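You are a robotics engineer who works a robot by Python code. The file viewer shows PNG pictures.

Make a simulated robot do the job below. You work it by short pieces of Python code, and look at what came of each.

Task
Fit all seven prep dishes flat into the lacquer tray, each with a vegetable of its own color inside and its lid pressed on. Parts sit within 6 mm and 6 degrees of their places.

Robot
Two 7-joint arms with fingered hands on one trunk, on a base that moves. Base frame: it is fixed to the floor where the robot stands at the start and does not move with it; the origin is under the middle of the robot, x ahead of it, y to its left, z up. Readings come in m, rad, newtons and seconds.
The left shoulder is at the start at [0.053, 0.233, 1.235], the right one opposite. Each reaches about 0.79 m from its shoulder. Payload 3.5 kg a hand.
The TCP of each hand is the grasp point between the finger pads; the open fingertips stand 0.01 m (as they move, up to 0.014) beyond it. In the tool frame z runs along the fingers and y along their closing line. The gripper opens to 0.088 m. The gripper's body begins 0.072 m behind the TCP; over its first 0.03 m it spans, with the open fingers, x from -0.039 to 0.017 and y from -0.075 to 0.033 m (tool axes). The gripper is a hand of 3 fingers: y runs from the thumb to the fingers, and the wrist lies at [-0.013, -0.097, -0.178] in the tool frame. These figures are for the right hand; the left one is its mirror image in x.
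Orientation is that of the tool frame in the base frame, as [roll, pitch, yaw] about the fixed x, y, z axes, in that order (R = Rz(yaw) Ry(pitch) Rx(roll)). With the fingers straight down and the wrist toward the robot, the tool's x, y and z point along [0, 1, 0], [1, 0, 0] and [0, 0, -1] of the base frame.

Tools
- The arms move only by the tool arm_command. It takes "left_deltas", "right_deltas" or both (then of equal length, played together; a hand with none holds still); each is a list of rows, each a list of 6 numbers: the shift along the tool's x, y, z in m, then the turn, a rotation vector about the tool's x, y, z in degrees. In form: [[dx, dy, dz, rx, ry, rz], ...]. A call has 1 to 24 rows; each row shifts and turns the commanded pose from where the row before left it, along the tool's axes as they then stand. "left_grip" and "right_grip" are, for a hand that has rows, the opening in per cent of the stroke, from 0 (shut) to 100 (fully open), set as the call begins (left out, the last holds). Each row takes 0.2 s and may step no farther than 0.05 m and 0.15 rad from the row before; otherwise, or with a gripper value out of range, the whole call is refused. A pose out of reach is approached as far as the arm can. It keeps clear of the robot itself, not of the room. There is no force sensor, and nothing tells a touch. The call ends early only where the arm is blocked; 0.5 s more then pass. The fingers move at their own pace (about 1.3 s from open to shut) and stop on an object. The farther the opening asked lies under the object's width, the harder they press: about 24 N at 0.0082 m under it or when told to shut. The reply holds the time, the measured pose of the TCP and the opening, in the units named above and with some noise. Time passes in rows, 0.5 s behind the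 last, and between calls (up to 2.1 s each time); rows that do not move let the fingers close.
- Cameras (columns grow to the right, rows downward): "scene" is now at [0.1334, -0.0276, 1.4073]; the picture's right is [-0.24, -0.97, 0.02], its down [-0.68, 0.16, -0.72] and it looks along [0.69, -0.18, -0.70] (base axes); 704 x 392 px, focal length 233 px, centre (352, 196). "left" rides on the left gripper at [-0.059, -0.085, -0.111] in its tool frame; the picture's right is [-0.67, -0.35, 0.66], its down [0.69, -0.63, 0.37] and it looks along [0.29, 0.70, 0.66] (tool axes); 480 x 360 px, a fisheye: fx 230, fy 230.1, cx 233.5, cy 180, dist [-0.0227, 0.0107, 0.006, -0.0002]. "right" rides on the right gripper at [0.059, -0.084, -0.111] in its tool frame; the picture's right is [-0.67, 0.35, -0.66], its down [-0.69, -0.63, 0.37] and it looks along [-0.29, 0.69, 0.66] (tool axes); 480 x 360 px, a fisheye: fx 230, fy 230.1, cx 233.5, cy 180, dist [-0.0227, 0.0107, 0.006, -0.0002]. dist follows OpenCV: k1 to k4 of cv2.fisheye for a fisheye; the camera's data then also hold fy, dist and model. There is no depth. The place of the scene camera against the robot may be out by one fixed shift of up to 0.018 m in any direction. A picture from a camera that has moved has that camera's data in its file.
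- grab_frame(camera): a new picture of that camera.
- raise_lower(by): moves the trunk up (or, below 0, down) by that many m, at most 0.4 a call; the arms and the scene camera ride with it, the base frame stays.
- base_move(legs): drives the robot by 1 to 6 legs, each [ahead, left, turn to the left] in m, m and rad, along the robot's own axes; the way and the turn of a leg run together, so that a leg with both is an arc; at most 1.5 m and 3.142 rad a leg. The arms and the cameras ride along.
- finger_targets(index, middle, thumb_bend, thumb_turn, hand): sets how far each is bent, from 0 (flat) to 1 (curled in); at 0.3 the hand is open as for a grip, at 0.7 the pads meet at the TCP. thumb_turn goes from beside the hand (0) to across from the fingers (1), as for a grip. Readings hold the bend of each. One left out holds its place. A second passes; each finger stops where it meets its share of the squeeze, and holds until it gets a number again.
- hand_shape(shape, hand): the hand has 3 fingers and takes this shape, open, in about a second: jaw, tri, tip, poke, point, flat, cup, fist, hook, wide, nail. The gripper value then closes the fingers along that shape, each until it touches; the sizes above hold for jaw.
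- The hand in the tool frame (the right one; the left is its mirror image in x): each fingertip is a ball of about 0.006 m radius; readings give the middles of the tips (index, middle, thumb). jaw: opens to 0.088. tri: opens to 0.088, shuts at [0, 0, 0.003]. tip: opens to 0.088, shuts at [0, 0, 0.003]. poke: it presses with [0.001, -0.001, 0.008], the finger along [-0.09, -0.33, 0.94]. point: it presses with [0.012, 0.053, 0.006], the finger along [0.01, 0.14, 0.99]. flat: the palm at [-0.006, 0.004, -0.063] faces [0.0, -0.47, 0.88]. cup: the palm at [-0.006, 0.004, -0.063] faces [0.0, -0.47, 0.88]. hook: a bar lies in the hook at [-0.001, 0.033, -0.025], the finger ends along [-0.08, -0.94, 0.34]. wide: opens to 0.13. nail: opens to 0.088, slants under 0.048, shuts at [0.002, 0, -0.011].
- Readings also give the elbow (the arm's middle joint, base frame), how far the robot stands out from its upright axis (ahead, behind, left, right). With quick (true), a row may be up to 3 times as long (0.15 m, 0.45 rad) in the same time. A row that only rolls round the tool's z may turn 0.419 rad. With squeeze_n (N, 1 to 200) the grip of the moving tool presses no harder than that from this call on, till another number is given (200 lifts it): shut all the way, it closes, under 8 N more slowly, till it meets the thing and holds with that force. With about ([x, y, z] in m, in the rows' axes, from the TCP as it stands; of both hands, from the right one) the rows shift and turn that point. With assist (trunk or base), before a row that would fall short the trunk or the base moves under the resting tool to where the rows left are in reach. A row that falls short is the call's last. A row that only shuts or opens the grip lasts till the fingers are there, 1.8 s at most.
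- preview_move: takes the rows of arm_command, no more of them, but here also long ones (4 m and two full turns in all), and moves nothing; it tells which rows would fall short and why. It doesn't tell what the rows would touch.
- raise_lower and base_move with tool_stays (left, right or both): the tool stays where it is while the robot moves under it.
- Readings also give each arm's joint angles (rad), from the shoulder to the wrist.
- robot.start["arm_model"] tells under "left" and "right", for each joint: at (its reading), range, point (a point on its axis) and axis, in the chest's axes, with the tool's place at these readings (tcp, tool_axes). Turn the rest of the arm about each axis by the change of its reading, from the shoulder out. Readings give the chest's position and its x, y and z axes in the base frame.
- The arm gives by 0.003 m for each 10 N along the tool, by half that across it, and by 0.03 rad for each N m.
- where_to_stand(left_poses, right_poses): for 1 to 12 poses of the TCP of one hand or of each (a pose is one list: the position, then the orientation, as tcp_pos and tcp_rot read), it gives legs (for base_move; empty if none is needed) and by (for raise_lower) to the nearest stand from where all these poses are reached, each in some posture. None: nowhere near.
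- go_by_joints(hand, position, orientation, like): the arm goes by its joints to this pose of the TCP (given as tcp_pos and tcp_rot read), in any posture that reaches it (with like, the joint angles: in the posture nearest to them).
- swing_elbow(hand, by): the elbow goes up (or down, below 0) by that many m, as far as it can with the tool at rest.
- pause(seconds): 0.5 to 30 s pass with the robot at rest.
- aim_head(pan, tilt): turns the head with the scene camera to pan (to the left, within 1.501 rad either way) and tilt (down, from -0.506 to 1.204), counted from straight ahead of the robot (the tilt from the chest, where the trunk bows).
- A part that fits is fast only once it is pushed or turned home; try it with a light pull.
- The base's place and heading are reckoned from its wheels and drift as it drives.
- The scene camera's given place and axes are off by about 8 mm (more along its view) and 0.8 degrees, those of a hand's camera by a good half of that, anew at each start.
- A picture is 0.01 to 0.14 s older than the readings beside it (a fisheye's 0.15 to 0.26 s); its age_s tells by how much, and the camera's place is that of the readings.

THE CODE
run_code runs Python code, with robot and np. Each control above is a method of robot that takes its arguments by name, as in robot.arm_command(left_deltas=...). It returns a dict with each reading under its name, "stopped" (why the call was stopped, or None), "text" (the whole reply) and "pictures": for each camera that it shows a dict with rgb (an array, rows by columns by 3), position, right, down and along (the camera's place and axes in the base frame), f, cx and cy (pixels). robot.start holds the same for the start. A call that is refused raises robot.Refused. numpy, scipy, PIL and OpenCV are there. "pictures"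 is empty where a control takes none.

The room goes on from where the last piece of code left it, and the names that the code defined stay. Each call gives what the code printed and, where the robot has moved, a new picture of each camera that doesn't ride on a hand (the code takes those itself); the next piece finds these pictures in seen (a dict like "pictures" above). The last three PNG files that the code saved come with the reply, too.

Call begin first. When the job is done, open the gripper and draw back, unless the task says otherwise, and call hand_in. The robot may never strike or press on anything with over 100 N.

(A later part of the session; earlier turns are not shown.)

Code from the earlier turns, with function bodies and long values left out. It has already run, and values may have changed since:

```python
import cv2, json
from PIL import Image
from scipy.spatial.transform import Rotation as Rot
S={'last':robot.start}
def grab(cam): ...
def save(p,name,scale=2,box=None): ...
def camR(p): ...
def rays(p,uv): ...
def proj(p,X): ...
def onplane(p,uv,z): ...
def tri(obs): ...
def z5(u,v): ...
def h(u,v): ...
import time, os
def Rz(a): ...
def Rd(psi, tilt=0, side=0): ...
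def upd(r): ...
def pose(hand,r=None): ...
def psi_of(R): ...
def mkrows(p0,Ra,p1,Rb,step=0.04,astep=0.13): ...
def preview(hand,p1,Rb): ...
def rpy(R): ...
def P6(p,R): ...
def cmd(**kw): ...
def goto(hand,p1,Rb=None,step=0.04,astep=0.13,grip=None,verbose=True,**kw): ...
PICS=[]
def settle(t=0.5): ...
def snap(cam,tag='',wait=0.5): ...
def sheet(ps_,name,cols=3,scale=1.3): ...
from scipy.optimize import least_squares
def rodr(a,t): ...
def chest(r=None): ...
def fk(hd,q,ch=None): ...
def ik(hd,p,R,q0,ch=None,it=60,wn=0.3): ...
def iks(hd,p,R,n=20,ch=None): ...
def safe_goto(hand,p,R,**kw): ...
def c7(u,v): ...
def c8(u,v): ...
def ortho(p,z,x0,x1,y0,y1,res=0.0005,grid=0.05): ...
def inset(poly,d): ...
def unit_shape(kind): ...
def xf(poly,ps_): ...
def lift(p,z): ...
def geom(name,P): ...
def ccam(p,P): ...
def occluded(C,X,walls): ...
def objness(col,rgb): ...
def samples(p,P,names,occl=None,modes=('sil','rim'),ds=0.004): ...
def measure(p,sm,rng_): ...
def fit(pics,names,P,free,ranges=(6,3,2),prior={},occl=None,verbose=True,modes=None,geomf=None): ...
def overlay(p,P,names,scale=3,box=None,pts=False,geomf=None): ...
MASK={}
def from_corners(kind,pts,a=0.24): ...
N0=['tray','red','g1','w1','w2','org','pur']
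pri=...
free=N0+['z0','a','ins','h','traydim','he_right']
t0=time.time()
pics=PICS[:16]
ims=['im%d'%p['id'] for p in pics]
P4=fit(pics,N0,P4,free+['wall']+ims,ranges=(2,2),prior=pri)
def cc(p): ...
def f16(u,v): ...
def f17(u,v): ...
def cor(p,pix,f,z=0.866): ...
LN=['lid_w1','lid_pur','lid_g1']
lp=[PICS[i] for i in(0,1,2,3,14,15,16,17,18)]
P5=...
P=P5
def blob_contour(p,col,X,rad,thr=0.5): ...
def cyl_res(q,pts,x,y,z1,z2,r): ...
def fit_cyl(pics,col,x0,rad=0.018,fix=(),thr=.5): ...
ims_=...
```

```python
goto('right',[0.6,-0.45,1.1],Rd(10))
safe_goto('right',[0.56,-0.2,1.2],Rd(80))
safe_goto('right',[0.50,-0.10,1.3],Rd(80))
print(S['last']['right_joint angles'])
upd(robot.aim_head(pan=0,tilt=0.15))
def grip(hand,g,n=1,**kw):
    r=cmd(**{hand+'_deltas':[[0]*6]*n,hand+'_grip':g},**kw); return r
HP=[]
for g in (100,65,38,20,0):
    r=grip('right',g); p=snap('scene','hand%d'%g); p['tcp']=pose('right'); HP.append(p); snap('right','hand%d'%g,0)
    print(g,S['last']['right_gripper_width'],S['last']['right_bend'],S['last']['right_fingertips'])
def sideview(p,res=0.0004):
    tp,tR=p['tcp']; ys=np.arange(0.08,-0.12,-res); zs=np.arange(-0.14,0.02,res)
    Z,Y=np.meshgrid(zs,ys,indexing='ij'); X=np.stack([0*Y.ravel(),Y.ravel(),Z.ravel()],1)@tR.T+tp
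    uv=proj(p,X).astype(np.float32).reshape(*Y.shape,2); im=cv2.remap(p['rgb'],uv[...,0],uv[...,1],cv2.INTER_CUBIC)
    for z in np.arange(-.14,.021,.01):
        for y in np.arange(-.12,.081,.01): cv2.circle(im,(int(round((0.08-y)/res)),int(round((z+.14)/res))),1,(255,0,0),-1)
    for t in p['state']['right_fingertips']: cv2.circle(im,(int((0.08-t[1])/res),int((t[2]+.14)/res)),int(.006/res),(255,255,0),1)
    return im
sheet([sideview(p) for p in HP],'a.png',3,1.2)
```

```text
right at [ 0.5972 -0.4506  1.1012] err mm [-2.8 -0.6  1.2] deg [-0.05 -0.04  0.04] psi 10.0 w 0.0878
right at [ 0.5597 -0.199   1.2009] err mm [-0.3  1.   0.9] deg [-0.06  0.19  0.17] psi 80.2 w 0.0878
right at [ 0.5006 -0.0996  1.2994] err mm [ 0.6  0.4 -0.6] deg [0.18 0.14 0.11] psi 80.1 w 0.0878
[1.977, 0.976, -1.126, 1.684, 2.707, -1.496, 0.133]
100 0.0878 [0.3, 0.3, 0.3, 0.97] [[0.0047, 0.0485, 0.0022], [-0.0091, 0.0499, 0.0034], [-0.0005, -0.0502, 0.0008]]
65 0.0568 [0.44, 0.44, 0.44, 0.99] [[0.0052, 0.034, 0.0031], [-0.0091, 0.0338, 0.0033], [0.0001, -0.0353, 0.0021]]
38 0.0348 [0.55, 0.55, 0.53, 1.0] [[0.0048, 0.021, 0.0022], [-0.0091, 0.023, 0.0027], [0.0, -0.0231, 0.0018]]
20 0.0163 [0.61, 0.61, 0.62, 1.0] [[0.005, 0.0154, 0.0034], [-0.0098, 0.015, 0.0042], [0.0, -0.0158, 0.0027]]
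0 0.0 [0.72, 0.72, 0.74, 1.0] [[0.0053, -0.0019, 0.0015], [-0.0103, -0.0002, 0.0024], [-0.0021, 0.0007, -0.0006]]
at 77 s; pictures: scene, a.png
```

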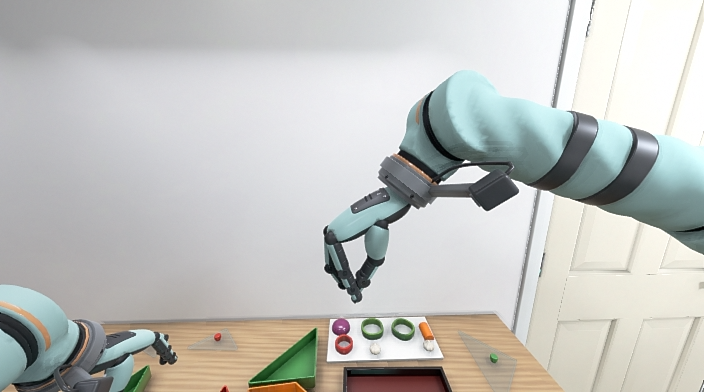

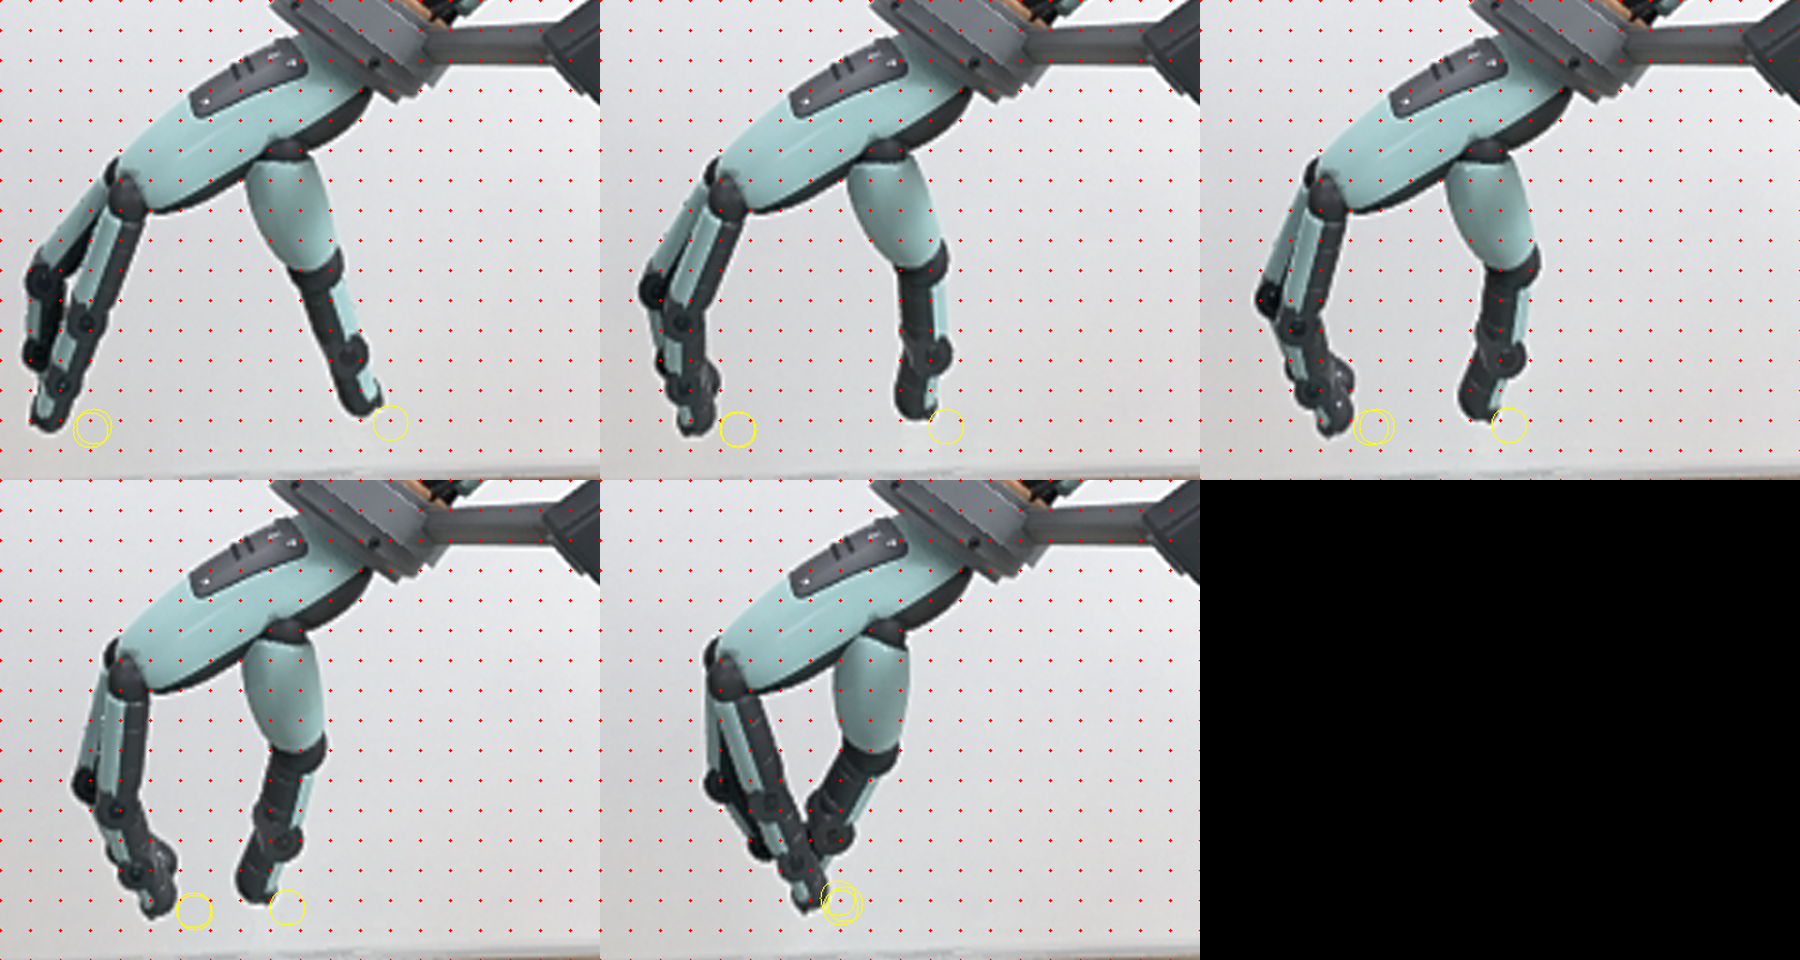

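```python
# mean camera pose in the tool frame
T=[];Q_=[]
for p in PICS:
    if p['cam']=='right':
        q=ccam(p,{'he_right':P['he_right']}); tp,tR=p['tcp']; T.append(tR.T@(q['position']-tp)); Q_.append(tR.T@camR(q))
CT=np.mean(T,0); CR=Rot.from_matrix(Q_).mean().as_matrix(); print(CT,np.std(T,0),CR)
def cam_tcp(p,P_=None):
    q=ccam(p,P_ or P); R=camR(q)@CR.T; return q['position']-R@CT,R
out=[]
for p in [p for p in PICS if p['cam']=='right' and p['tag'].startswith('hand')][:4]:
    q=cc(p); tp,tR=cam_tcp(p); im=cv2.resize(p['rgb'],None,fx=4,fy=4,interpolation=cv2.INTER_CUBIC)
    for t in p['state']['right_fingertips']:
        X=tp+tR@np.array(t); uv=(proj(q,X)[0]+.5)*4-.5; r=0.006/np.linalg.norm(X-q['position'])*230*4
        cv2.circle(im,(int(uv[0]),int(uv[1])),int(r),(255,255,0),1)
    out.append(im[560:1260,600:1300])
sheet(out,'a.png',2,1)
P['board']=np.array([0.848,-0.252,np.radians(-8.3)]); P['boarddim']=np.array([0.148,0.305,0.008])
P=fit([PICS[i] for i in(0,1,2,3,4,9,11,12,14,15,18)],['board'],P,['board','boarddim'],ranges=(8,5,3,2),occl=N0); print(P['board'],P['boarddim'])
sheet([ortho(cc(PICS[i]),0.862,0.8,1.1,-0.7,0.4,0.0006,0.02) for i in (1,4,6)],'b.png',1,1)
```

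```text
[ 0.0552 -0.0845 -0.1111] [0.0011 0.0016 0.0007] [[-0.672  -0.6855 -0.2804]
 [ 0.3471 -0.6259  0.6984]
 [-0.6542  0.3719  0.6585]]
range 8 n [90, 88, 82, 46, 48, 25, 58, 57, 61, 67, 15] med [0.43, 0.43, 1.1, 0.28, 0.45, 1.47, 1.3, 0.38, 0.59, 1.79, 1.9]
range 5 n [89, 86, 81, 45, 46, 25, 73, 59, 60, 64, 31] med [0.25, 0.13, 0.34, 0.18, 0.13, 0.59, 0.28, 0.16, 0.37, 0.28, 1.27]
range 3 n [85, 84, 78, 44, 45, 24, 68, 56, 57, 63, 31] med [0.16, 0.11, 0.2, 0.15, 0.15, 0.21, 0.17, 0.1, 0.27, 0.17, 1.47]
range 2 n [85, 84, 56, 35, 44, 11, 57, 55, 56, 31, 18] med [0.16, 0.12, 0.28, 0.15, 0.2, 0.45, 0.15, 0.09, 0.24, 0.3, 2.01]
[ 0.8528 -0.2513 -0.1468] [0.127  0.329  0.0064]
at 77 s; pictures: a.png, b.png
```

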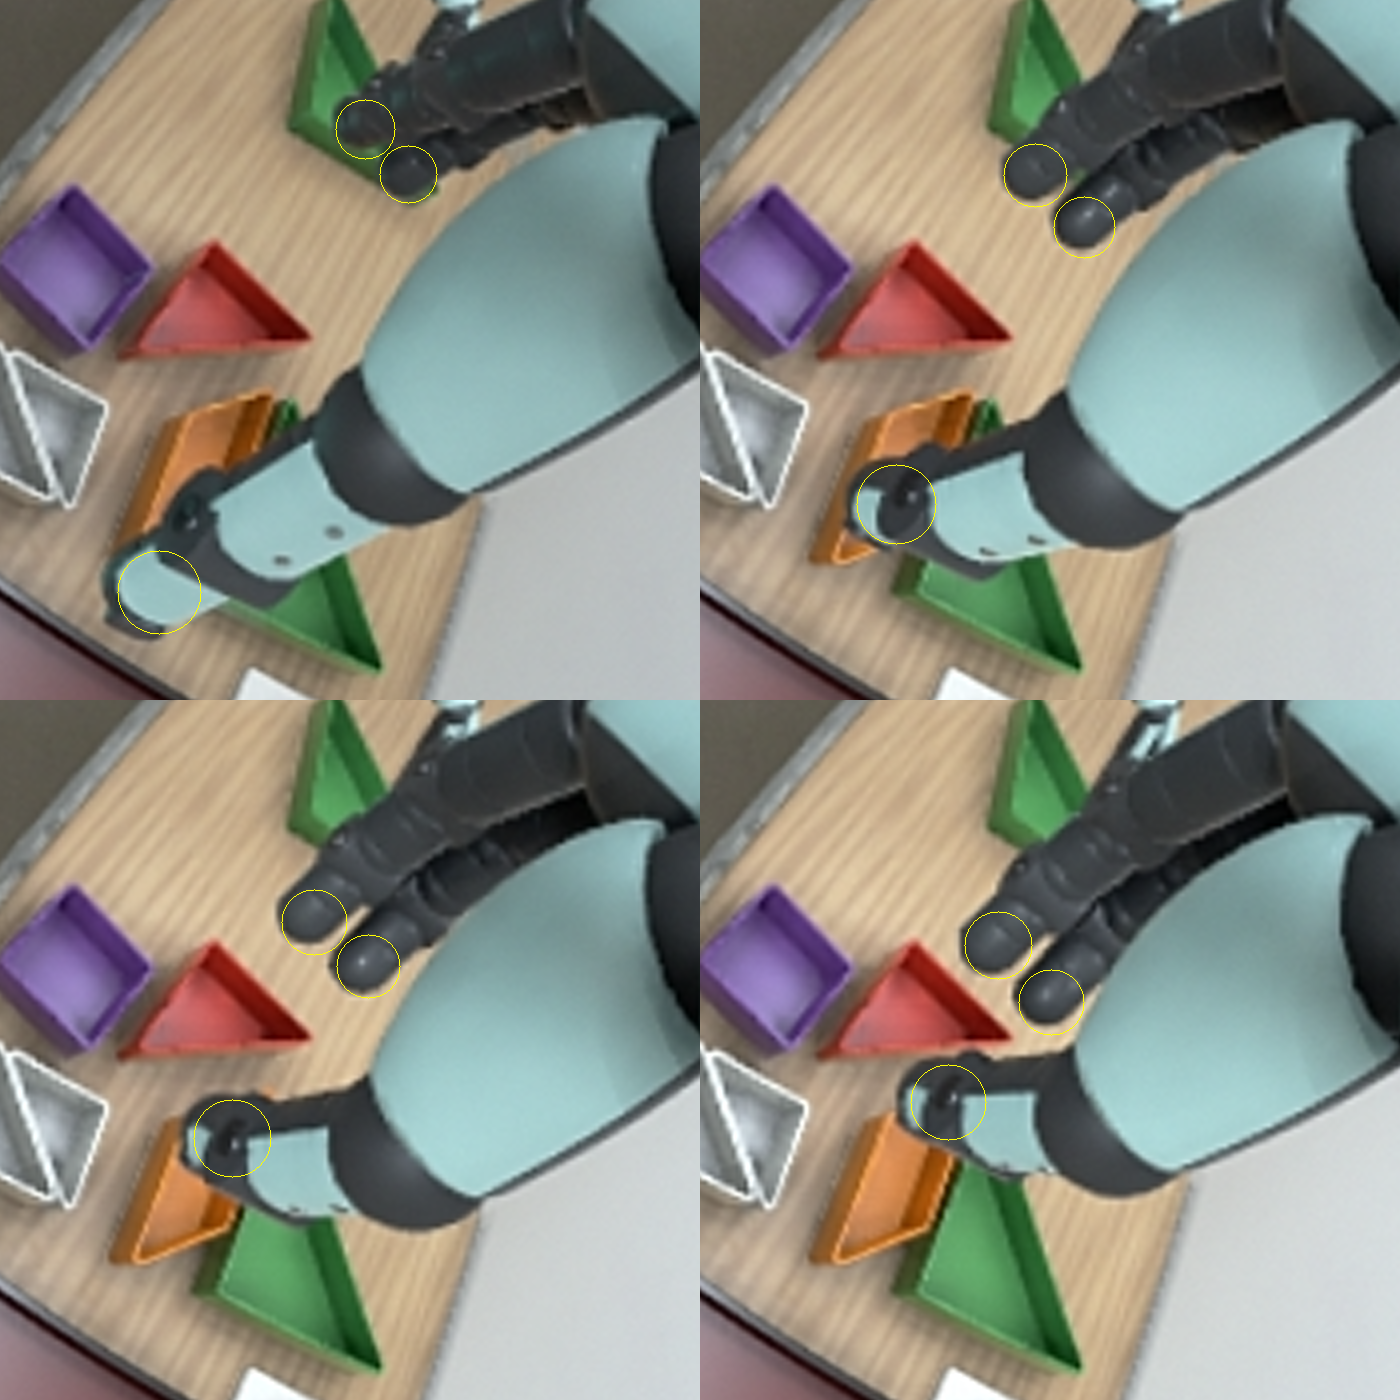

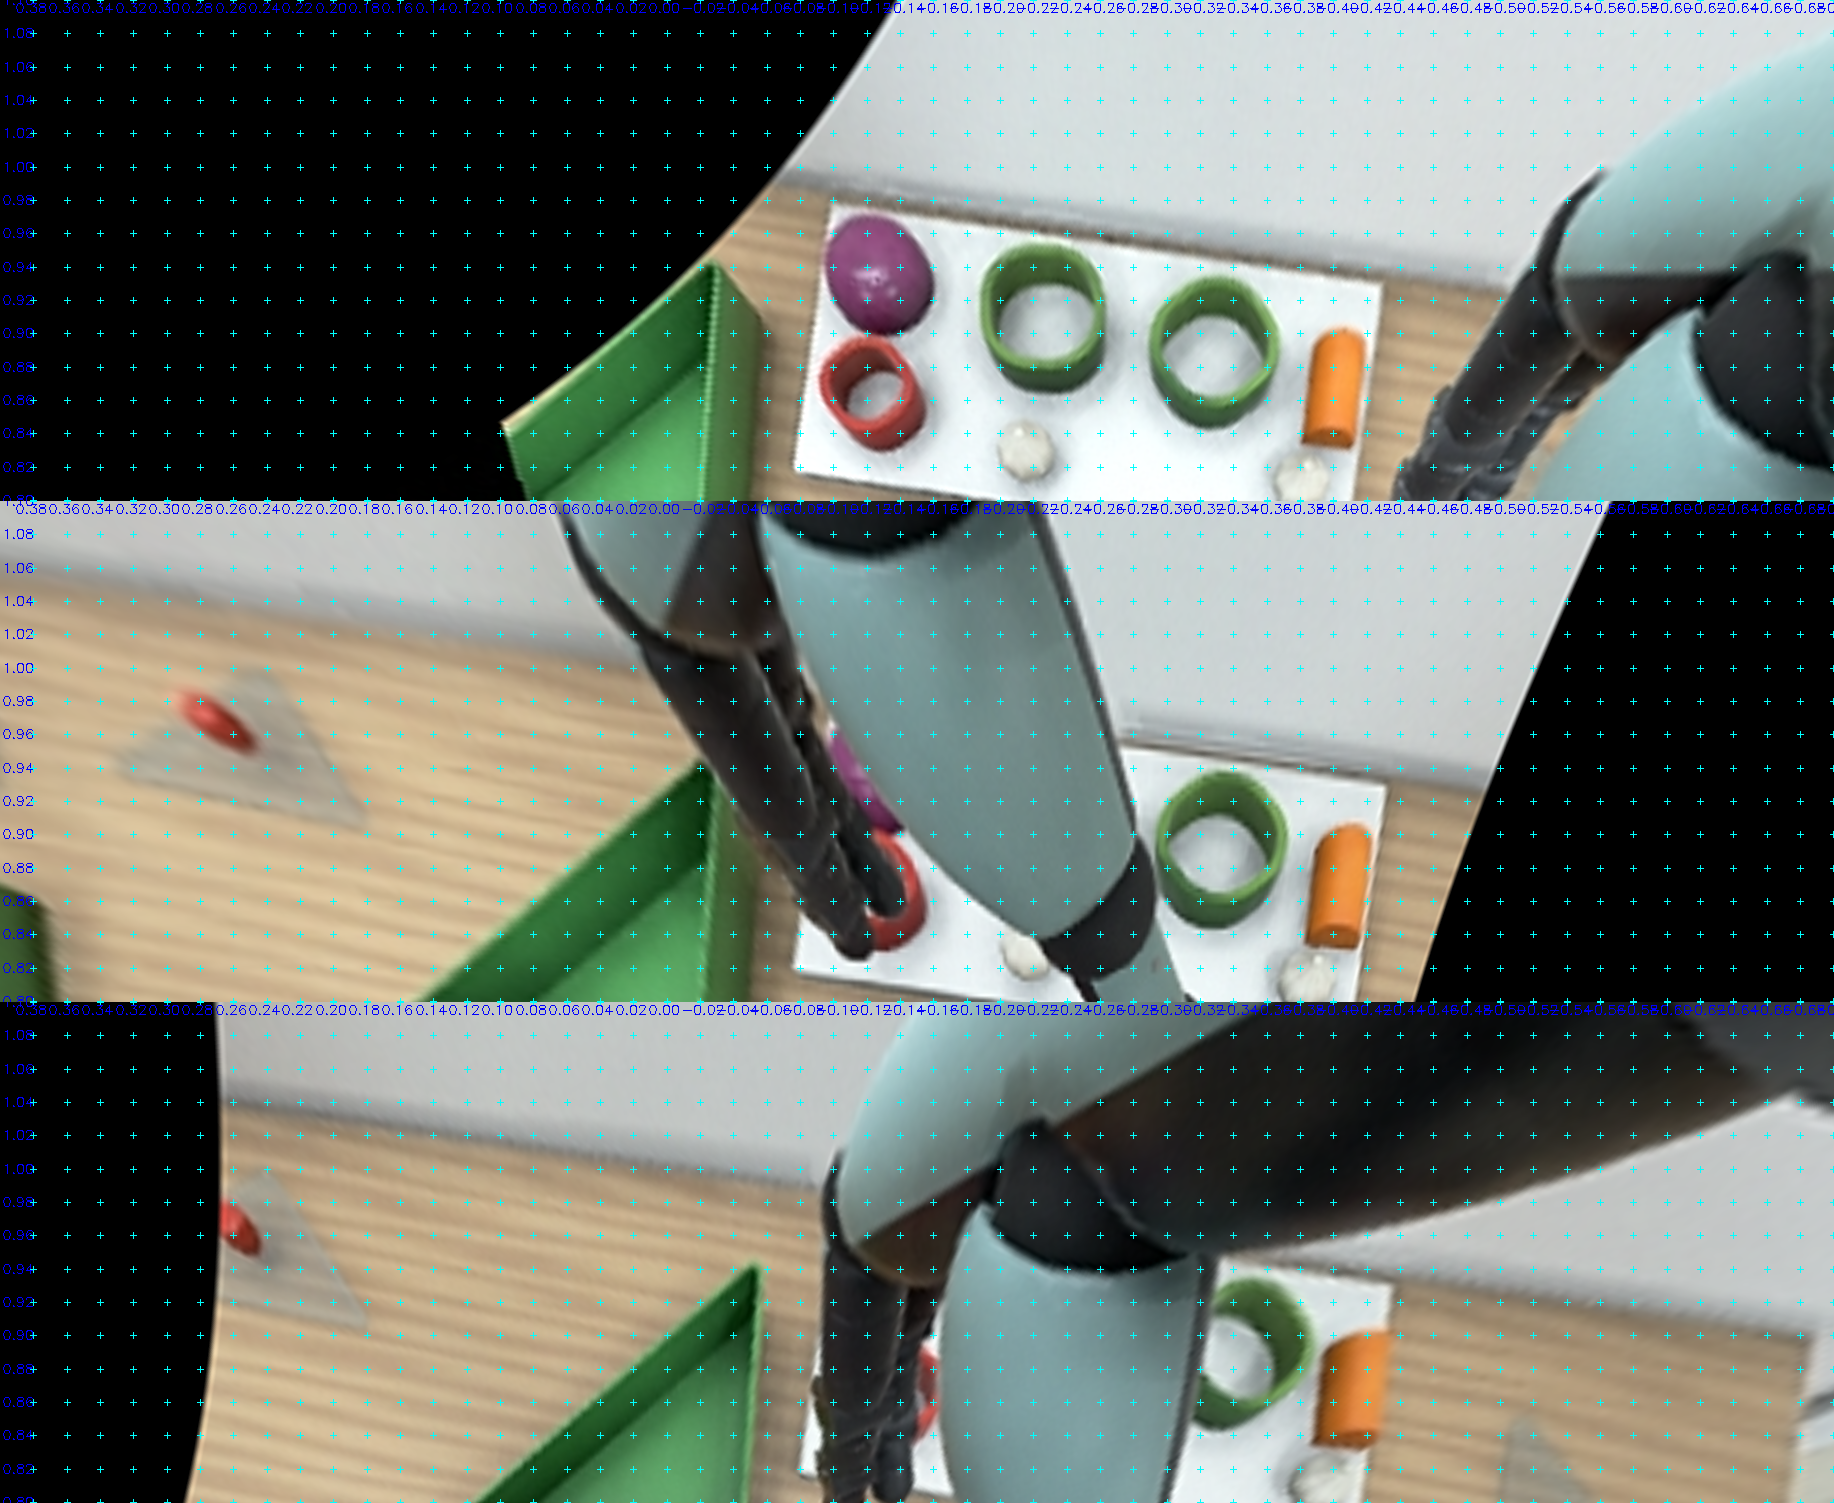

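```python
grip('right',100)
goto('right',[0.54,-0.3,1.1],Rd(20))
upd(robot.aim_head(pan=0,tilt=0.85))
sheet([ortho(cc(PICS[i]),0.862,0.38,0.62,-0.66,0.3,0.0006,0.04) for i in (2,6,8,16)],'b.png',1,1)
vp=[PICS[i] for i in(0,1,2,3,4,5,7,9,11,12,13,14,18)]
for k,col,x0 in(('ringA','green',[.891,-.231,.869,.89,.034]),('ringB','green',[.872,-.326,.869,.89,.034])):
    print(k,fit_cyl(vp,col,x0,0.045))
def objness2(col,rgb,_o=objness):
    r,g,b=[rgb[...,i] for i in range(3)]; s=r+g+b+20
    if col=='onion': return np.clip((b-g)/s/0.1+0.0,0,1)
    if col=='redring': return np.clip(((r-np.maximum(g,b))/s-0.05)/0.2,0,1)*(b<g+15)
    return _o(col,rgb)
objness=objness2
print('red',fit_cyl(vp,'redring',[.85,-.133,.869,.89,.024],0.035))
# onion: half ellipsoid
ob=[(cc(p),blob_contour(p,'onion',np.array([.918,-.133,.882]),0.04)) for p in vp]; ob=[o for o in ob if o[1] is not None]
def ell_res(q,pts,x,y,z,r,hz,zmin):
    d=rays(q,pts); sc=np.array([1,1,r/hz]); C=(q['position']-[x,y,z])*sc; d=d*sc; d/=np.linalg.norm(d,axis=1)[:,None]
    t=np.minimum(-(d@C),((zmin-z)*sc[2]-C[2])/d[:,2]); return np.linalg.norm(C+t[:,None]*d,axis=1)-r
s=least_squares(lambda v:np.concatenate([ell_res(q,pts,*v,0.869) for q,pts in ob]),[.918,-.133,.87,.028,.024],loss='cauchy',f_scale=.0007,x_scale=1e-3); print('onion',s.x,len(ob),np.median(abs(s.fun)))
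sheet([PICS[14]['rgb'][40:160,160:360],PICS[18]['rgb'][0:120,0:200],PICS[9]['rgb'][240:360,160:360],PICS[4]['rgb'][240:360,140:340]],'a.png',2,4.5)
```

```text
right at [ 0.5394 -0.3007  1.0999] err mm [-0.6 -0.7 -0.1] deg [ 0.06 -0.5  -0.11] psi 19.9 w 0.0822
ringA (array([ 0.8922, -0.231 ,  0.8704,  0.8911,  0.036 ]), 9, np.float64(0.000583384515142879))
ringB (array([ 0.8726, -0.3262,  0.8714,  0.8905,  0.0368]), 8, np.float64(0.0006873953919528872))
red (array([ 0.8502, -0.1332,  0.8707,  0.8901,  0.0243]), 10, np.float64(0.0007401119288112552))
onion [ 0.9222 -0.1337  0.8745  0.0284  0.0209] 9 0.0005153953167718779
at 86 s; pictures: scene, b.png, a.png
```

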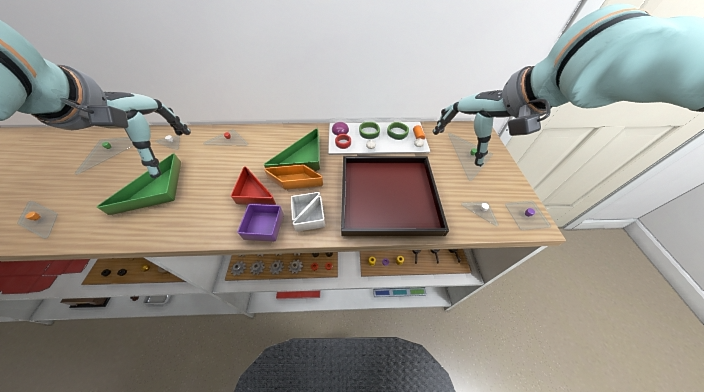

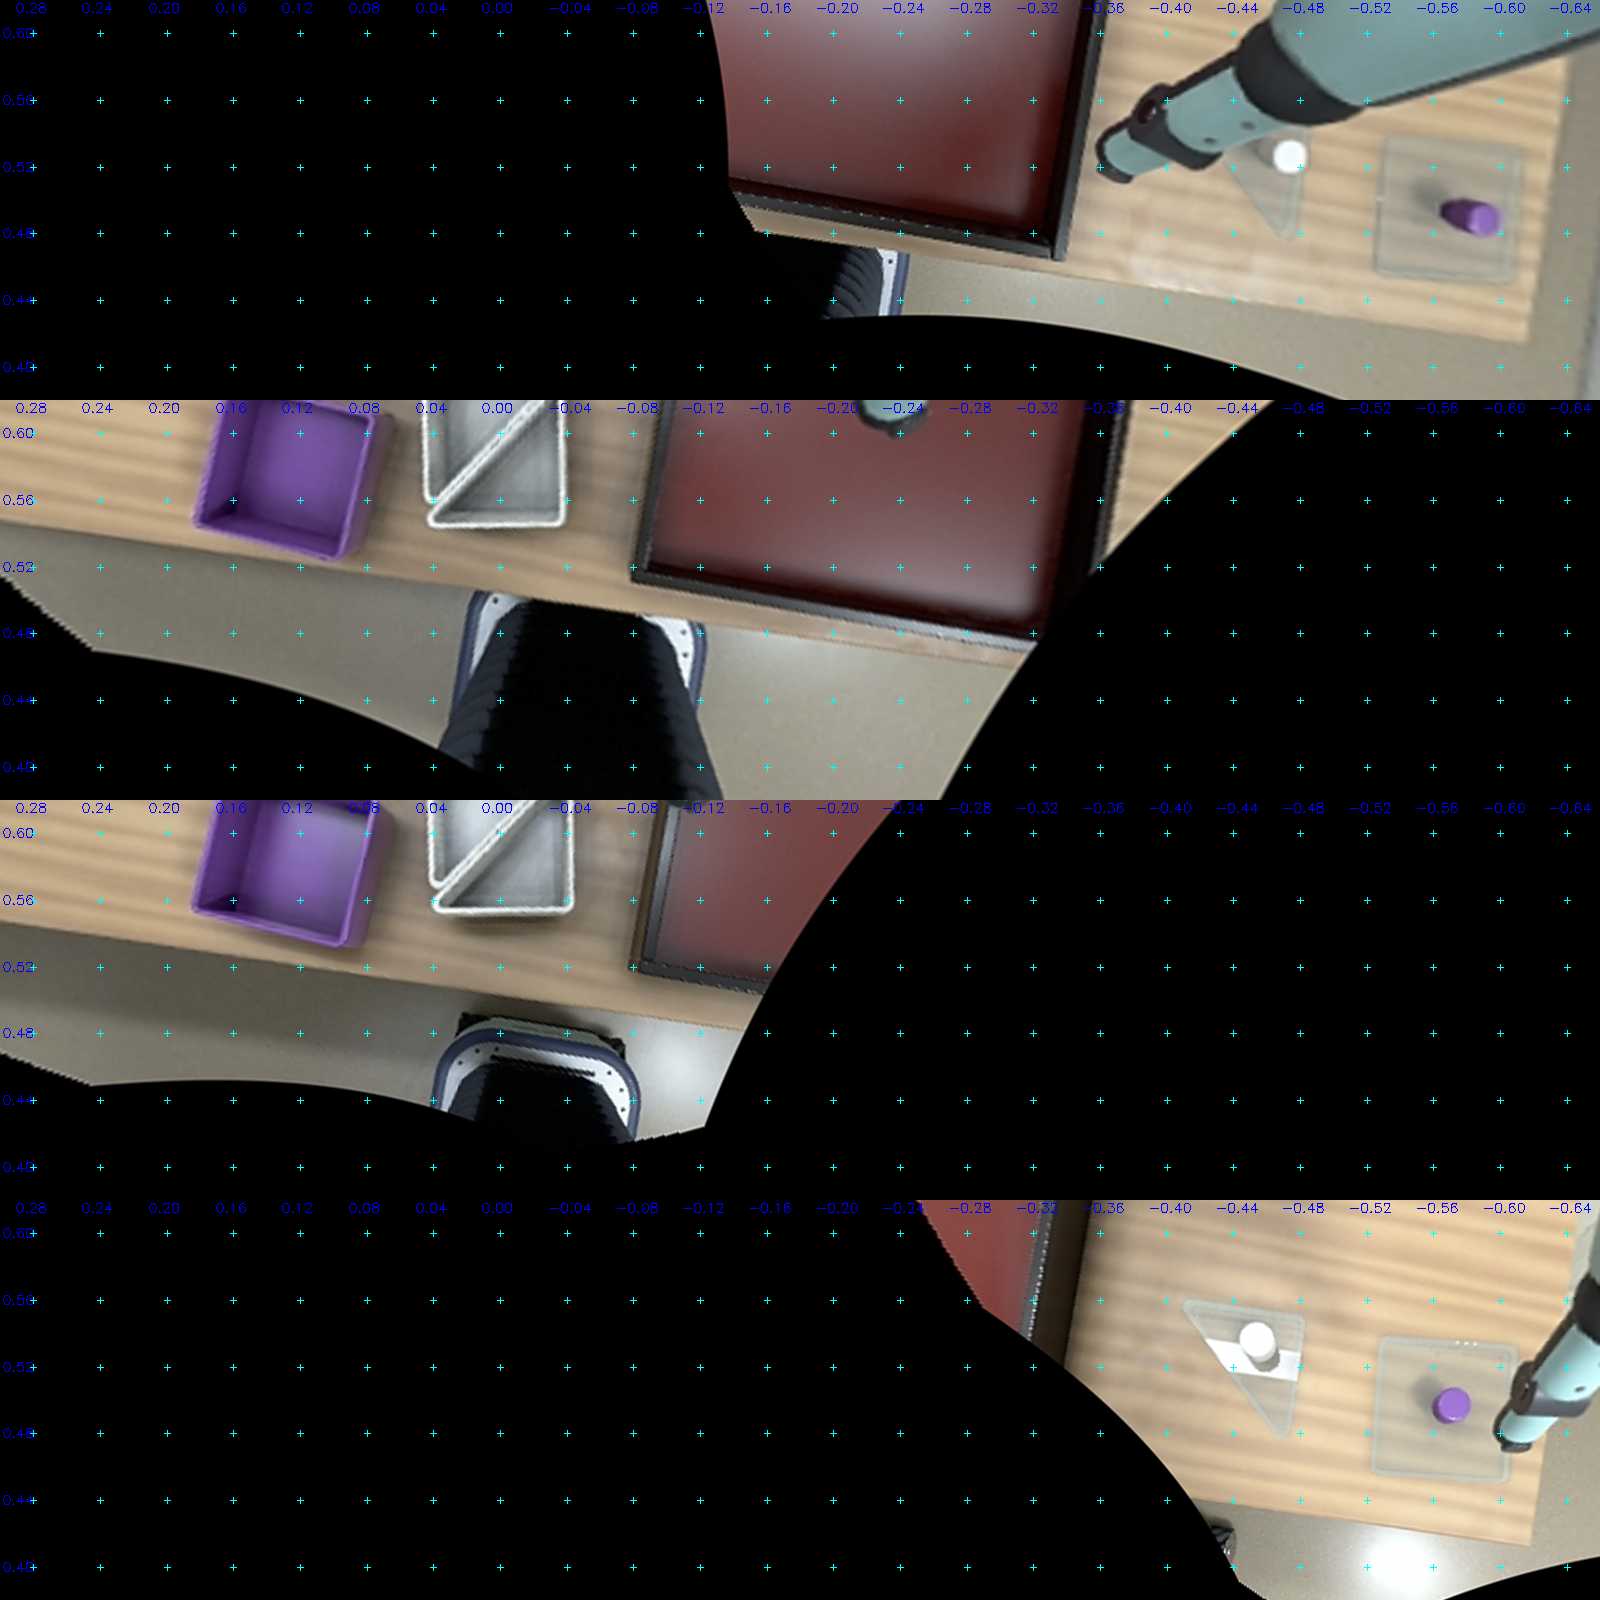

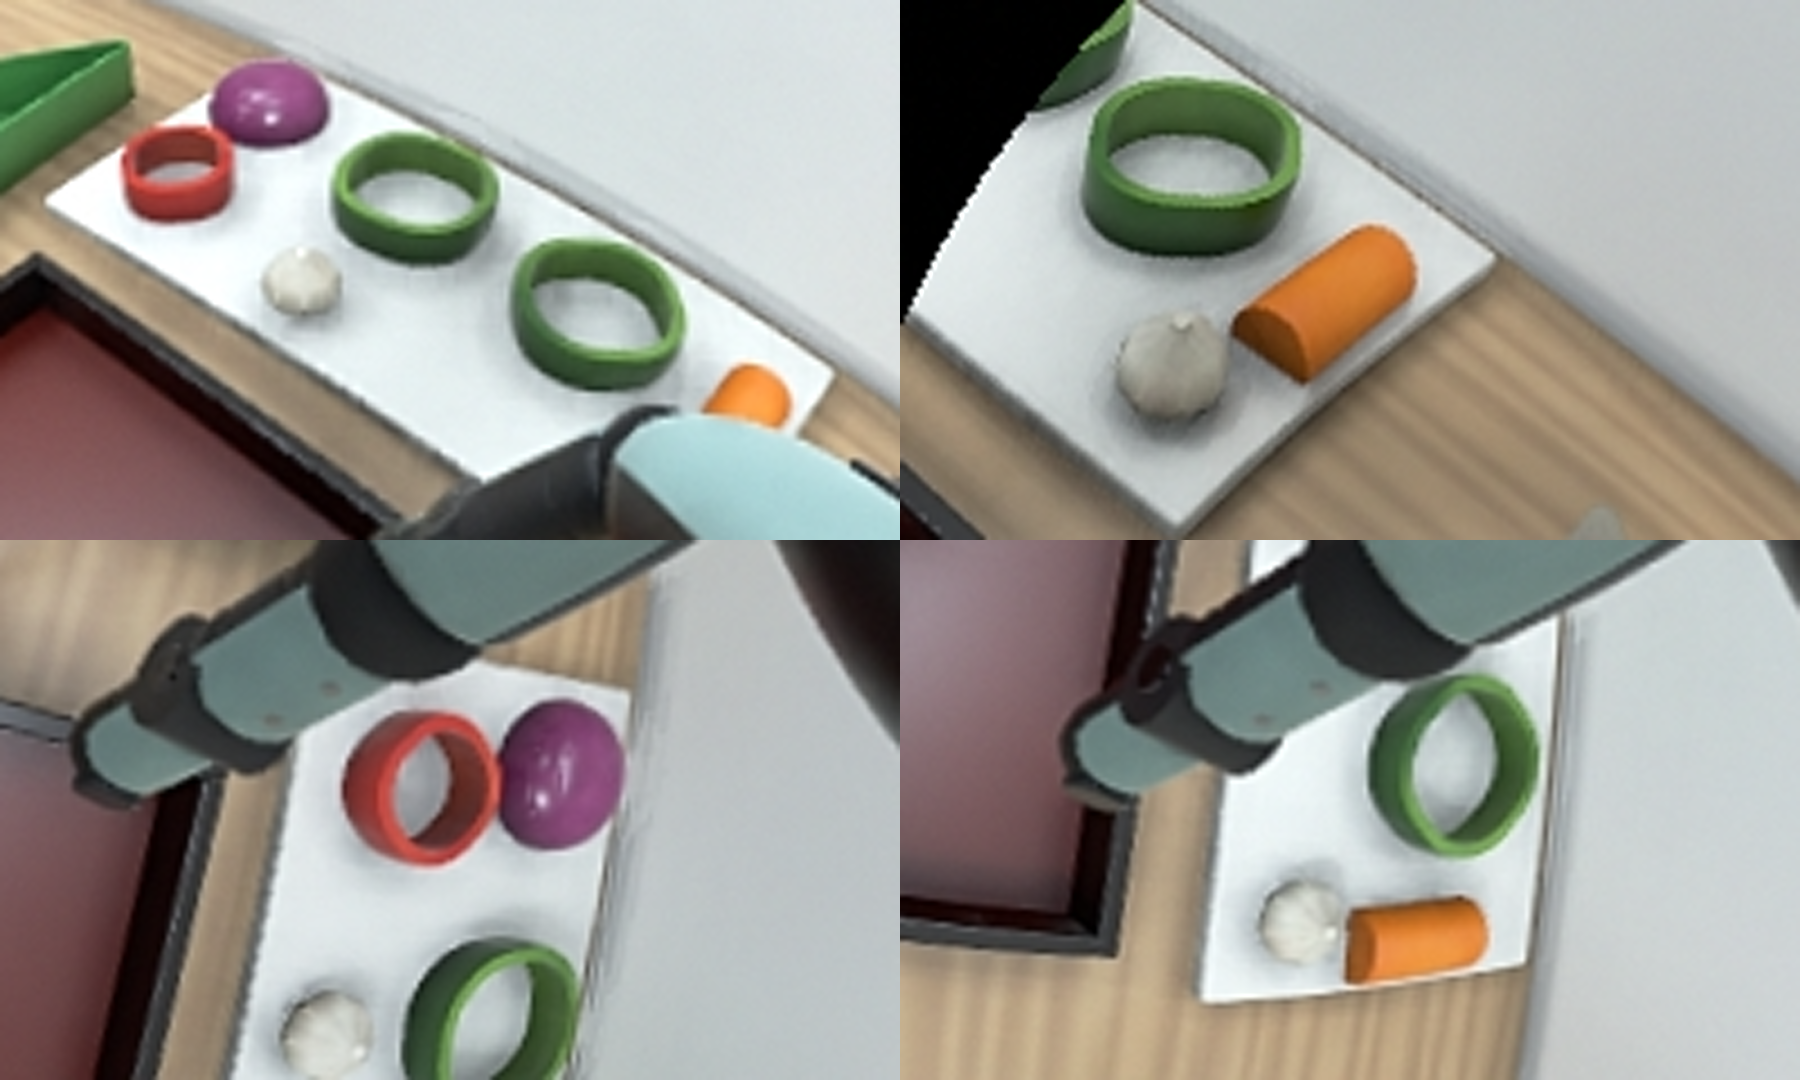

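```python
C0=np.array([0.65,0,0.])
def epT(P_,e):
    v=P_.get('ep%d'%e,np.zeros(3)); R=Rot.from_rotvec([0,0,v[2]]).as_matrix(); return C0-R@C0+[v[0],v[1],0],R
def pose_odo(hand,r=None):
    r=r or S['last']; return np.array(r[hand+'_tcp_pos']),Rot.from_euler('xyz',r[hand+'_tcp_rot']).as_matrix()
def pose(hand,r=None):
    t,R=epT(P,S.get('epoch',0)); p,Q=pose_odo(hand,r); return R@p+t,R@Q
def chest(r=None):
    r=r or S['last']; U,_,Vt=np.linalg.svd(np.array(r['chest axes']).T); t,R=epT(P,S.get('epoch',0)); return R@np.array(r['chest position'])+t,R@U@Vt
def ccam(p,P):
    q=dict(p); R=camR(p); U,_,Vt=np.linalg.svd(R); R=U@Vt; t=np.array(p['position'],float)
    he=P['he_'+p['cam']]; t=t+R@he[:3]; R=R@Rot.from_rotvec(he[3:]).as_matrix()
    te,Re=epT(P,p['epoch']); t=Re@t+te; R=Re@R
    k='im%d'%p['id']
    if k in P: t=t+P[k][:3]; R=Rot.from_rotvec(P[k][3:]).as_matrix()@R
    q['position']=t; q['right'],q['down'],q['along']=R.T
    return q
def basepose():
    t,R=epT(P,S.get('epoch',0)); x,y,th=S['last']['robot x, y, heading']; v=R@[x,y,0]+t
    return np.array([v[0],v[1],th+np.arctan2(R[1,0],R[0,0])])
HEAD=-0.147
def drive(u,v):
    """go to counter-frame place: u = distance of the robot axis from the counter's front edge, v = along the counter"""
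    eu=np.array([np.cos(HEAD),np.sin(HEAD)]); ev=np.array([-eu[1],eu[0]]); tgt=np.array([0.503,0])-u*eu+v*ev
    b=basepose(); legs=[]
    if abs(HEAD-b[2])>0.012: legs.append([0,0,float(HEAD-b[2])]); th=HEAD
    else: th=b[2]
    d=tgt-b[:2]; a=d@[np.cos(th),np.sin(th)]; l=d@[-np.sin(th),np.cos(th)]
    legs.append([float(a),float(l),0])
    r=upd(robot.base_move(legs=legs)); e=S.get('epoch',0); P['ep%d'%(e+1)]=np.array(P.get('ep%d'%e,np.zeros(3))); S['epoch']=e+1
    print('legs',np.round(legs,3).tolist(),'now',cuv(basepose()),basepose()[2],'stands out',r['stands out']); return r
def cuv(b):
    eu=np.array([np.cos(HEAD),np.sin(HEAD)]); ev=np.array([-eu[1],eu[0]]); d=np.array(b[:2])-[0.503,0]; return np.array([-d@eu,d@ev])
print(cuv(basepose()))
drive(0.315,0.0)
r=upd(robot.raise_lower(by=-0.05)); print(r['text'])
```

```text
[ 0.37   -0.0768]
legs [[0.0, 0.0, 0.02], [0.055, 0.077, 0.0]] now [0.3127 0.0027] -0.154 stands out [0.52, 0.261, 0.59, 0.557]
time_s: 89.5
left_tcp_pos: [0.6506, 0.2625, 1.0726]
left_tcp_rot: [3.14, 0.002, 1.42]
left_gripper_width: 0.0877
left_shape: jaw
left_bend: [0.3, 0.3, 0.3, 0.97]
left_fingertips: [[-0.0054, 0.05, 0.0025], [0.0091, 0.0499, 0.0029], [0.0009, -0.0492, 0.0009]]
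left_joint angles: [1.138, 1.717, -0.738, 2.377, 1.747, -1.477, 1.527]
left_elbow: [0.4119, 0.541, 1.2372]
right_tcp_pos: [0.6112, -0.2231, 1.0519]
right_tcp_rot: [3.138, 0.002, 1.934]
right_gripper_width: 0.0822
right_shape: jaw
right_bend: [0.3, 0.3, 0.35, 0.97]
right_fingertips: [[0.0043, 0.0483, 0.0018], [-0.0085, 0.0504, 0.0037], [-0.0001, -0.05, 0.0007]]
right_joint angles: [1.384, 1.501, -1.054, 2.224, 1.73, -1.196, 0.974]
right_elbow: [0.3243, -0.4764, 1.2264]
trunk travel left (down, up): [-0.243, 0.212]
robot x, y, heading: [0.1939, 0.0482, -0.154]
stands out: [0.518, 0.261, 0.591, 0.565]
chest position: [0.2018, 0.045, 1.1653]
chest axes: [[0.981, -0.1492, -0.1237], [0.1503, 0.9886, -0.0002], [0.1223, -0.0184, 0.9923]]
head pan, tilt: [-0.002, 0.85]
at 89 s; pictures: scene
```

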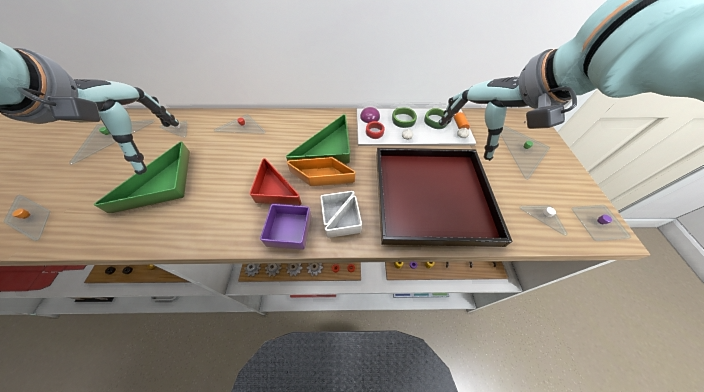

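```python
safe_goto('left',[0.58,0.52,1.16],Rd(-8)); print(S['last']['left_joint angles'],S['last']['left_elbow'])
grip('right',100,3)
L=[]
for p,R in [([0.70,-0.1,1.04],Rd(20,-15)),([0.78,-0.2,1.0],Rd(10,-5)),([0.76,-0.36,0.98],Rd(-10,-5)),([0.76,-0.44,0.98],Rd(10,-5))]:
    if safe_goto('right',p,R) is None: continue
    L.append(snap('right','loc')); print(S['last']['right_joint angles'])
def reloc(pics,names,ranges=(8,5,3,2),occl=None):
    global P
    k='ep%d'%pics[0]['epoch']; P=fit(pics,names,P,[k],ranges=ranges,occl=occl,verbose=False)
    print(k,P[k],'n',[len(r) for r in S['rr']],'med',[round(float(np.median(abs(r))),2) for r in S['rr']])
reloc(L,N0+['lid_g1','lid_w1'])
sheet(L,'a.png',2,2)
```

```text
left at [0.5799 0.5192 1.1579] err mm [-0.1 -0.8 -2.1] deg [ 0.   -0.38 -0.12] psi -8.1 w 0.0875
[1.375, 2.496, -1.223, 1.977, 2.473, -1.148, 0.157] [0.1968, 0.5258, 1.305]
right at [ 0.7012 -0.1     1.0401] err mm [1.2 0.  0.1] deg [ 0.15 -0.08 -0.39] psi 19.6 w 0.0822
[1.665, 0.855, -1.244, 1.646, 1.922, -1.557, 1.138]
right at [ 0.7804 -0.1986  1.0006] err mm [0.4 1.4 0.6] deg [-0.24  0.03  0.1 ] psi 10.1 w 0.0822
[1.485, 0.923, -1.183, 1.456, 1.646, -1.314, 0.944]
right at [ 0.7612 -0.3592  0.9784] err mm [ 1.2  0.8 -1.6] deg [0.41 0.01 0.1 ] psi -9.9 w 0.0822
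[1.346, 1.171, -1.155, 1.428, 1.614, -1.251, 1.002]
right at [ 0.7609 -0.4407  0.981 ] err mm [ 0.9 -0.7  1. ] deg [0.19 0.23 0.04] psi 10.1 w 0.0822
[1.257, 1.168, -0.995, 1.086, 1.943, -1.229, 0.166]
ep1 [0.0005 0.0015 0.0018] n [850, 359, 125, 133] med [0.33, 0.49, 0.38, 0.3]
at 101 s; pictures: scene, a.png
```

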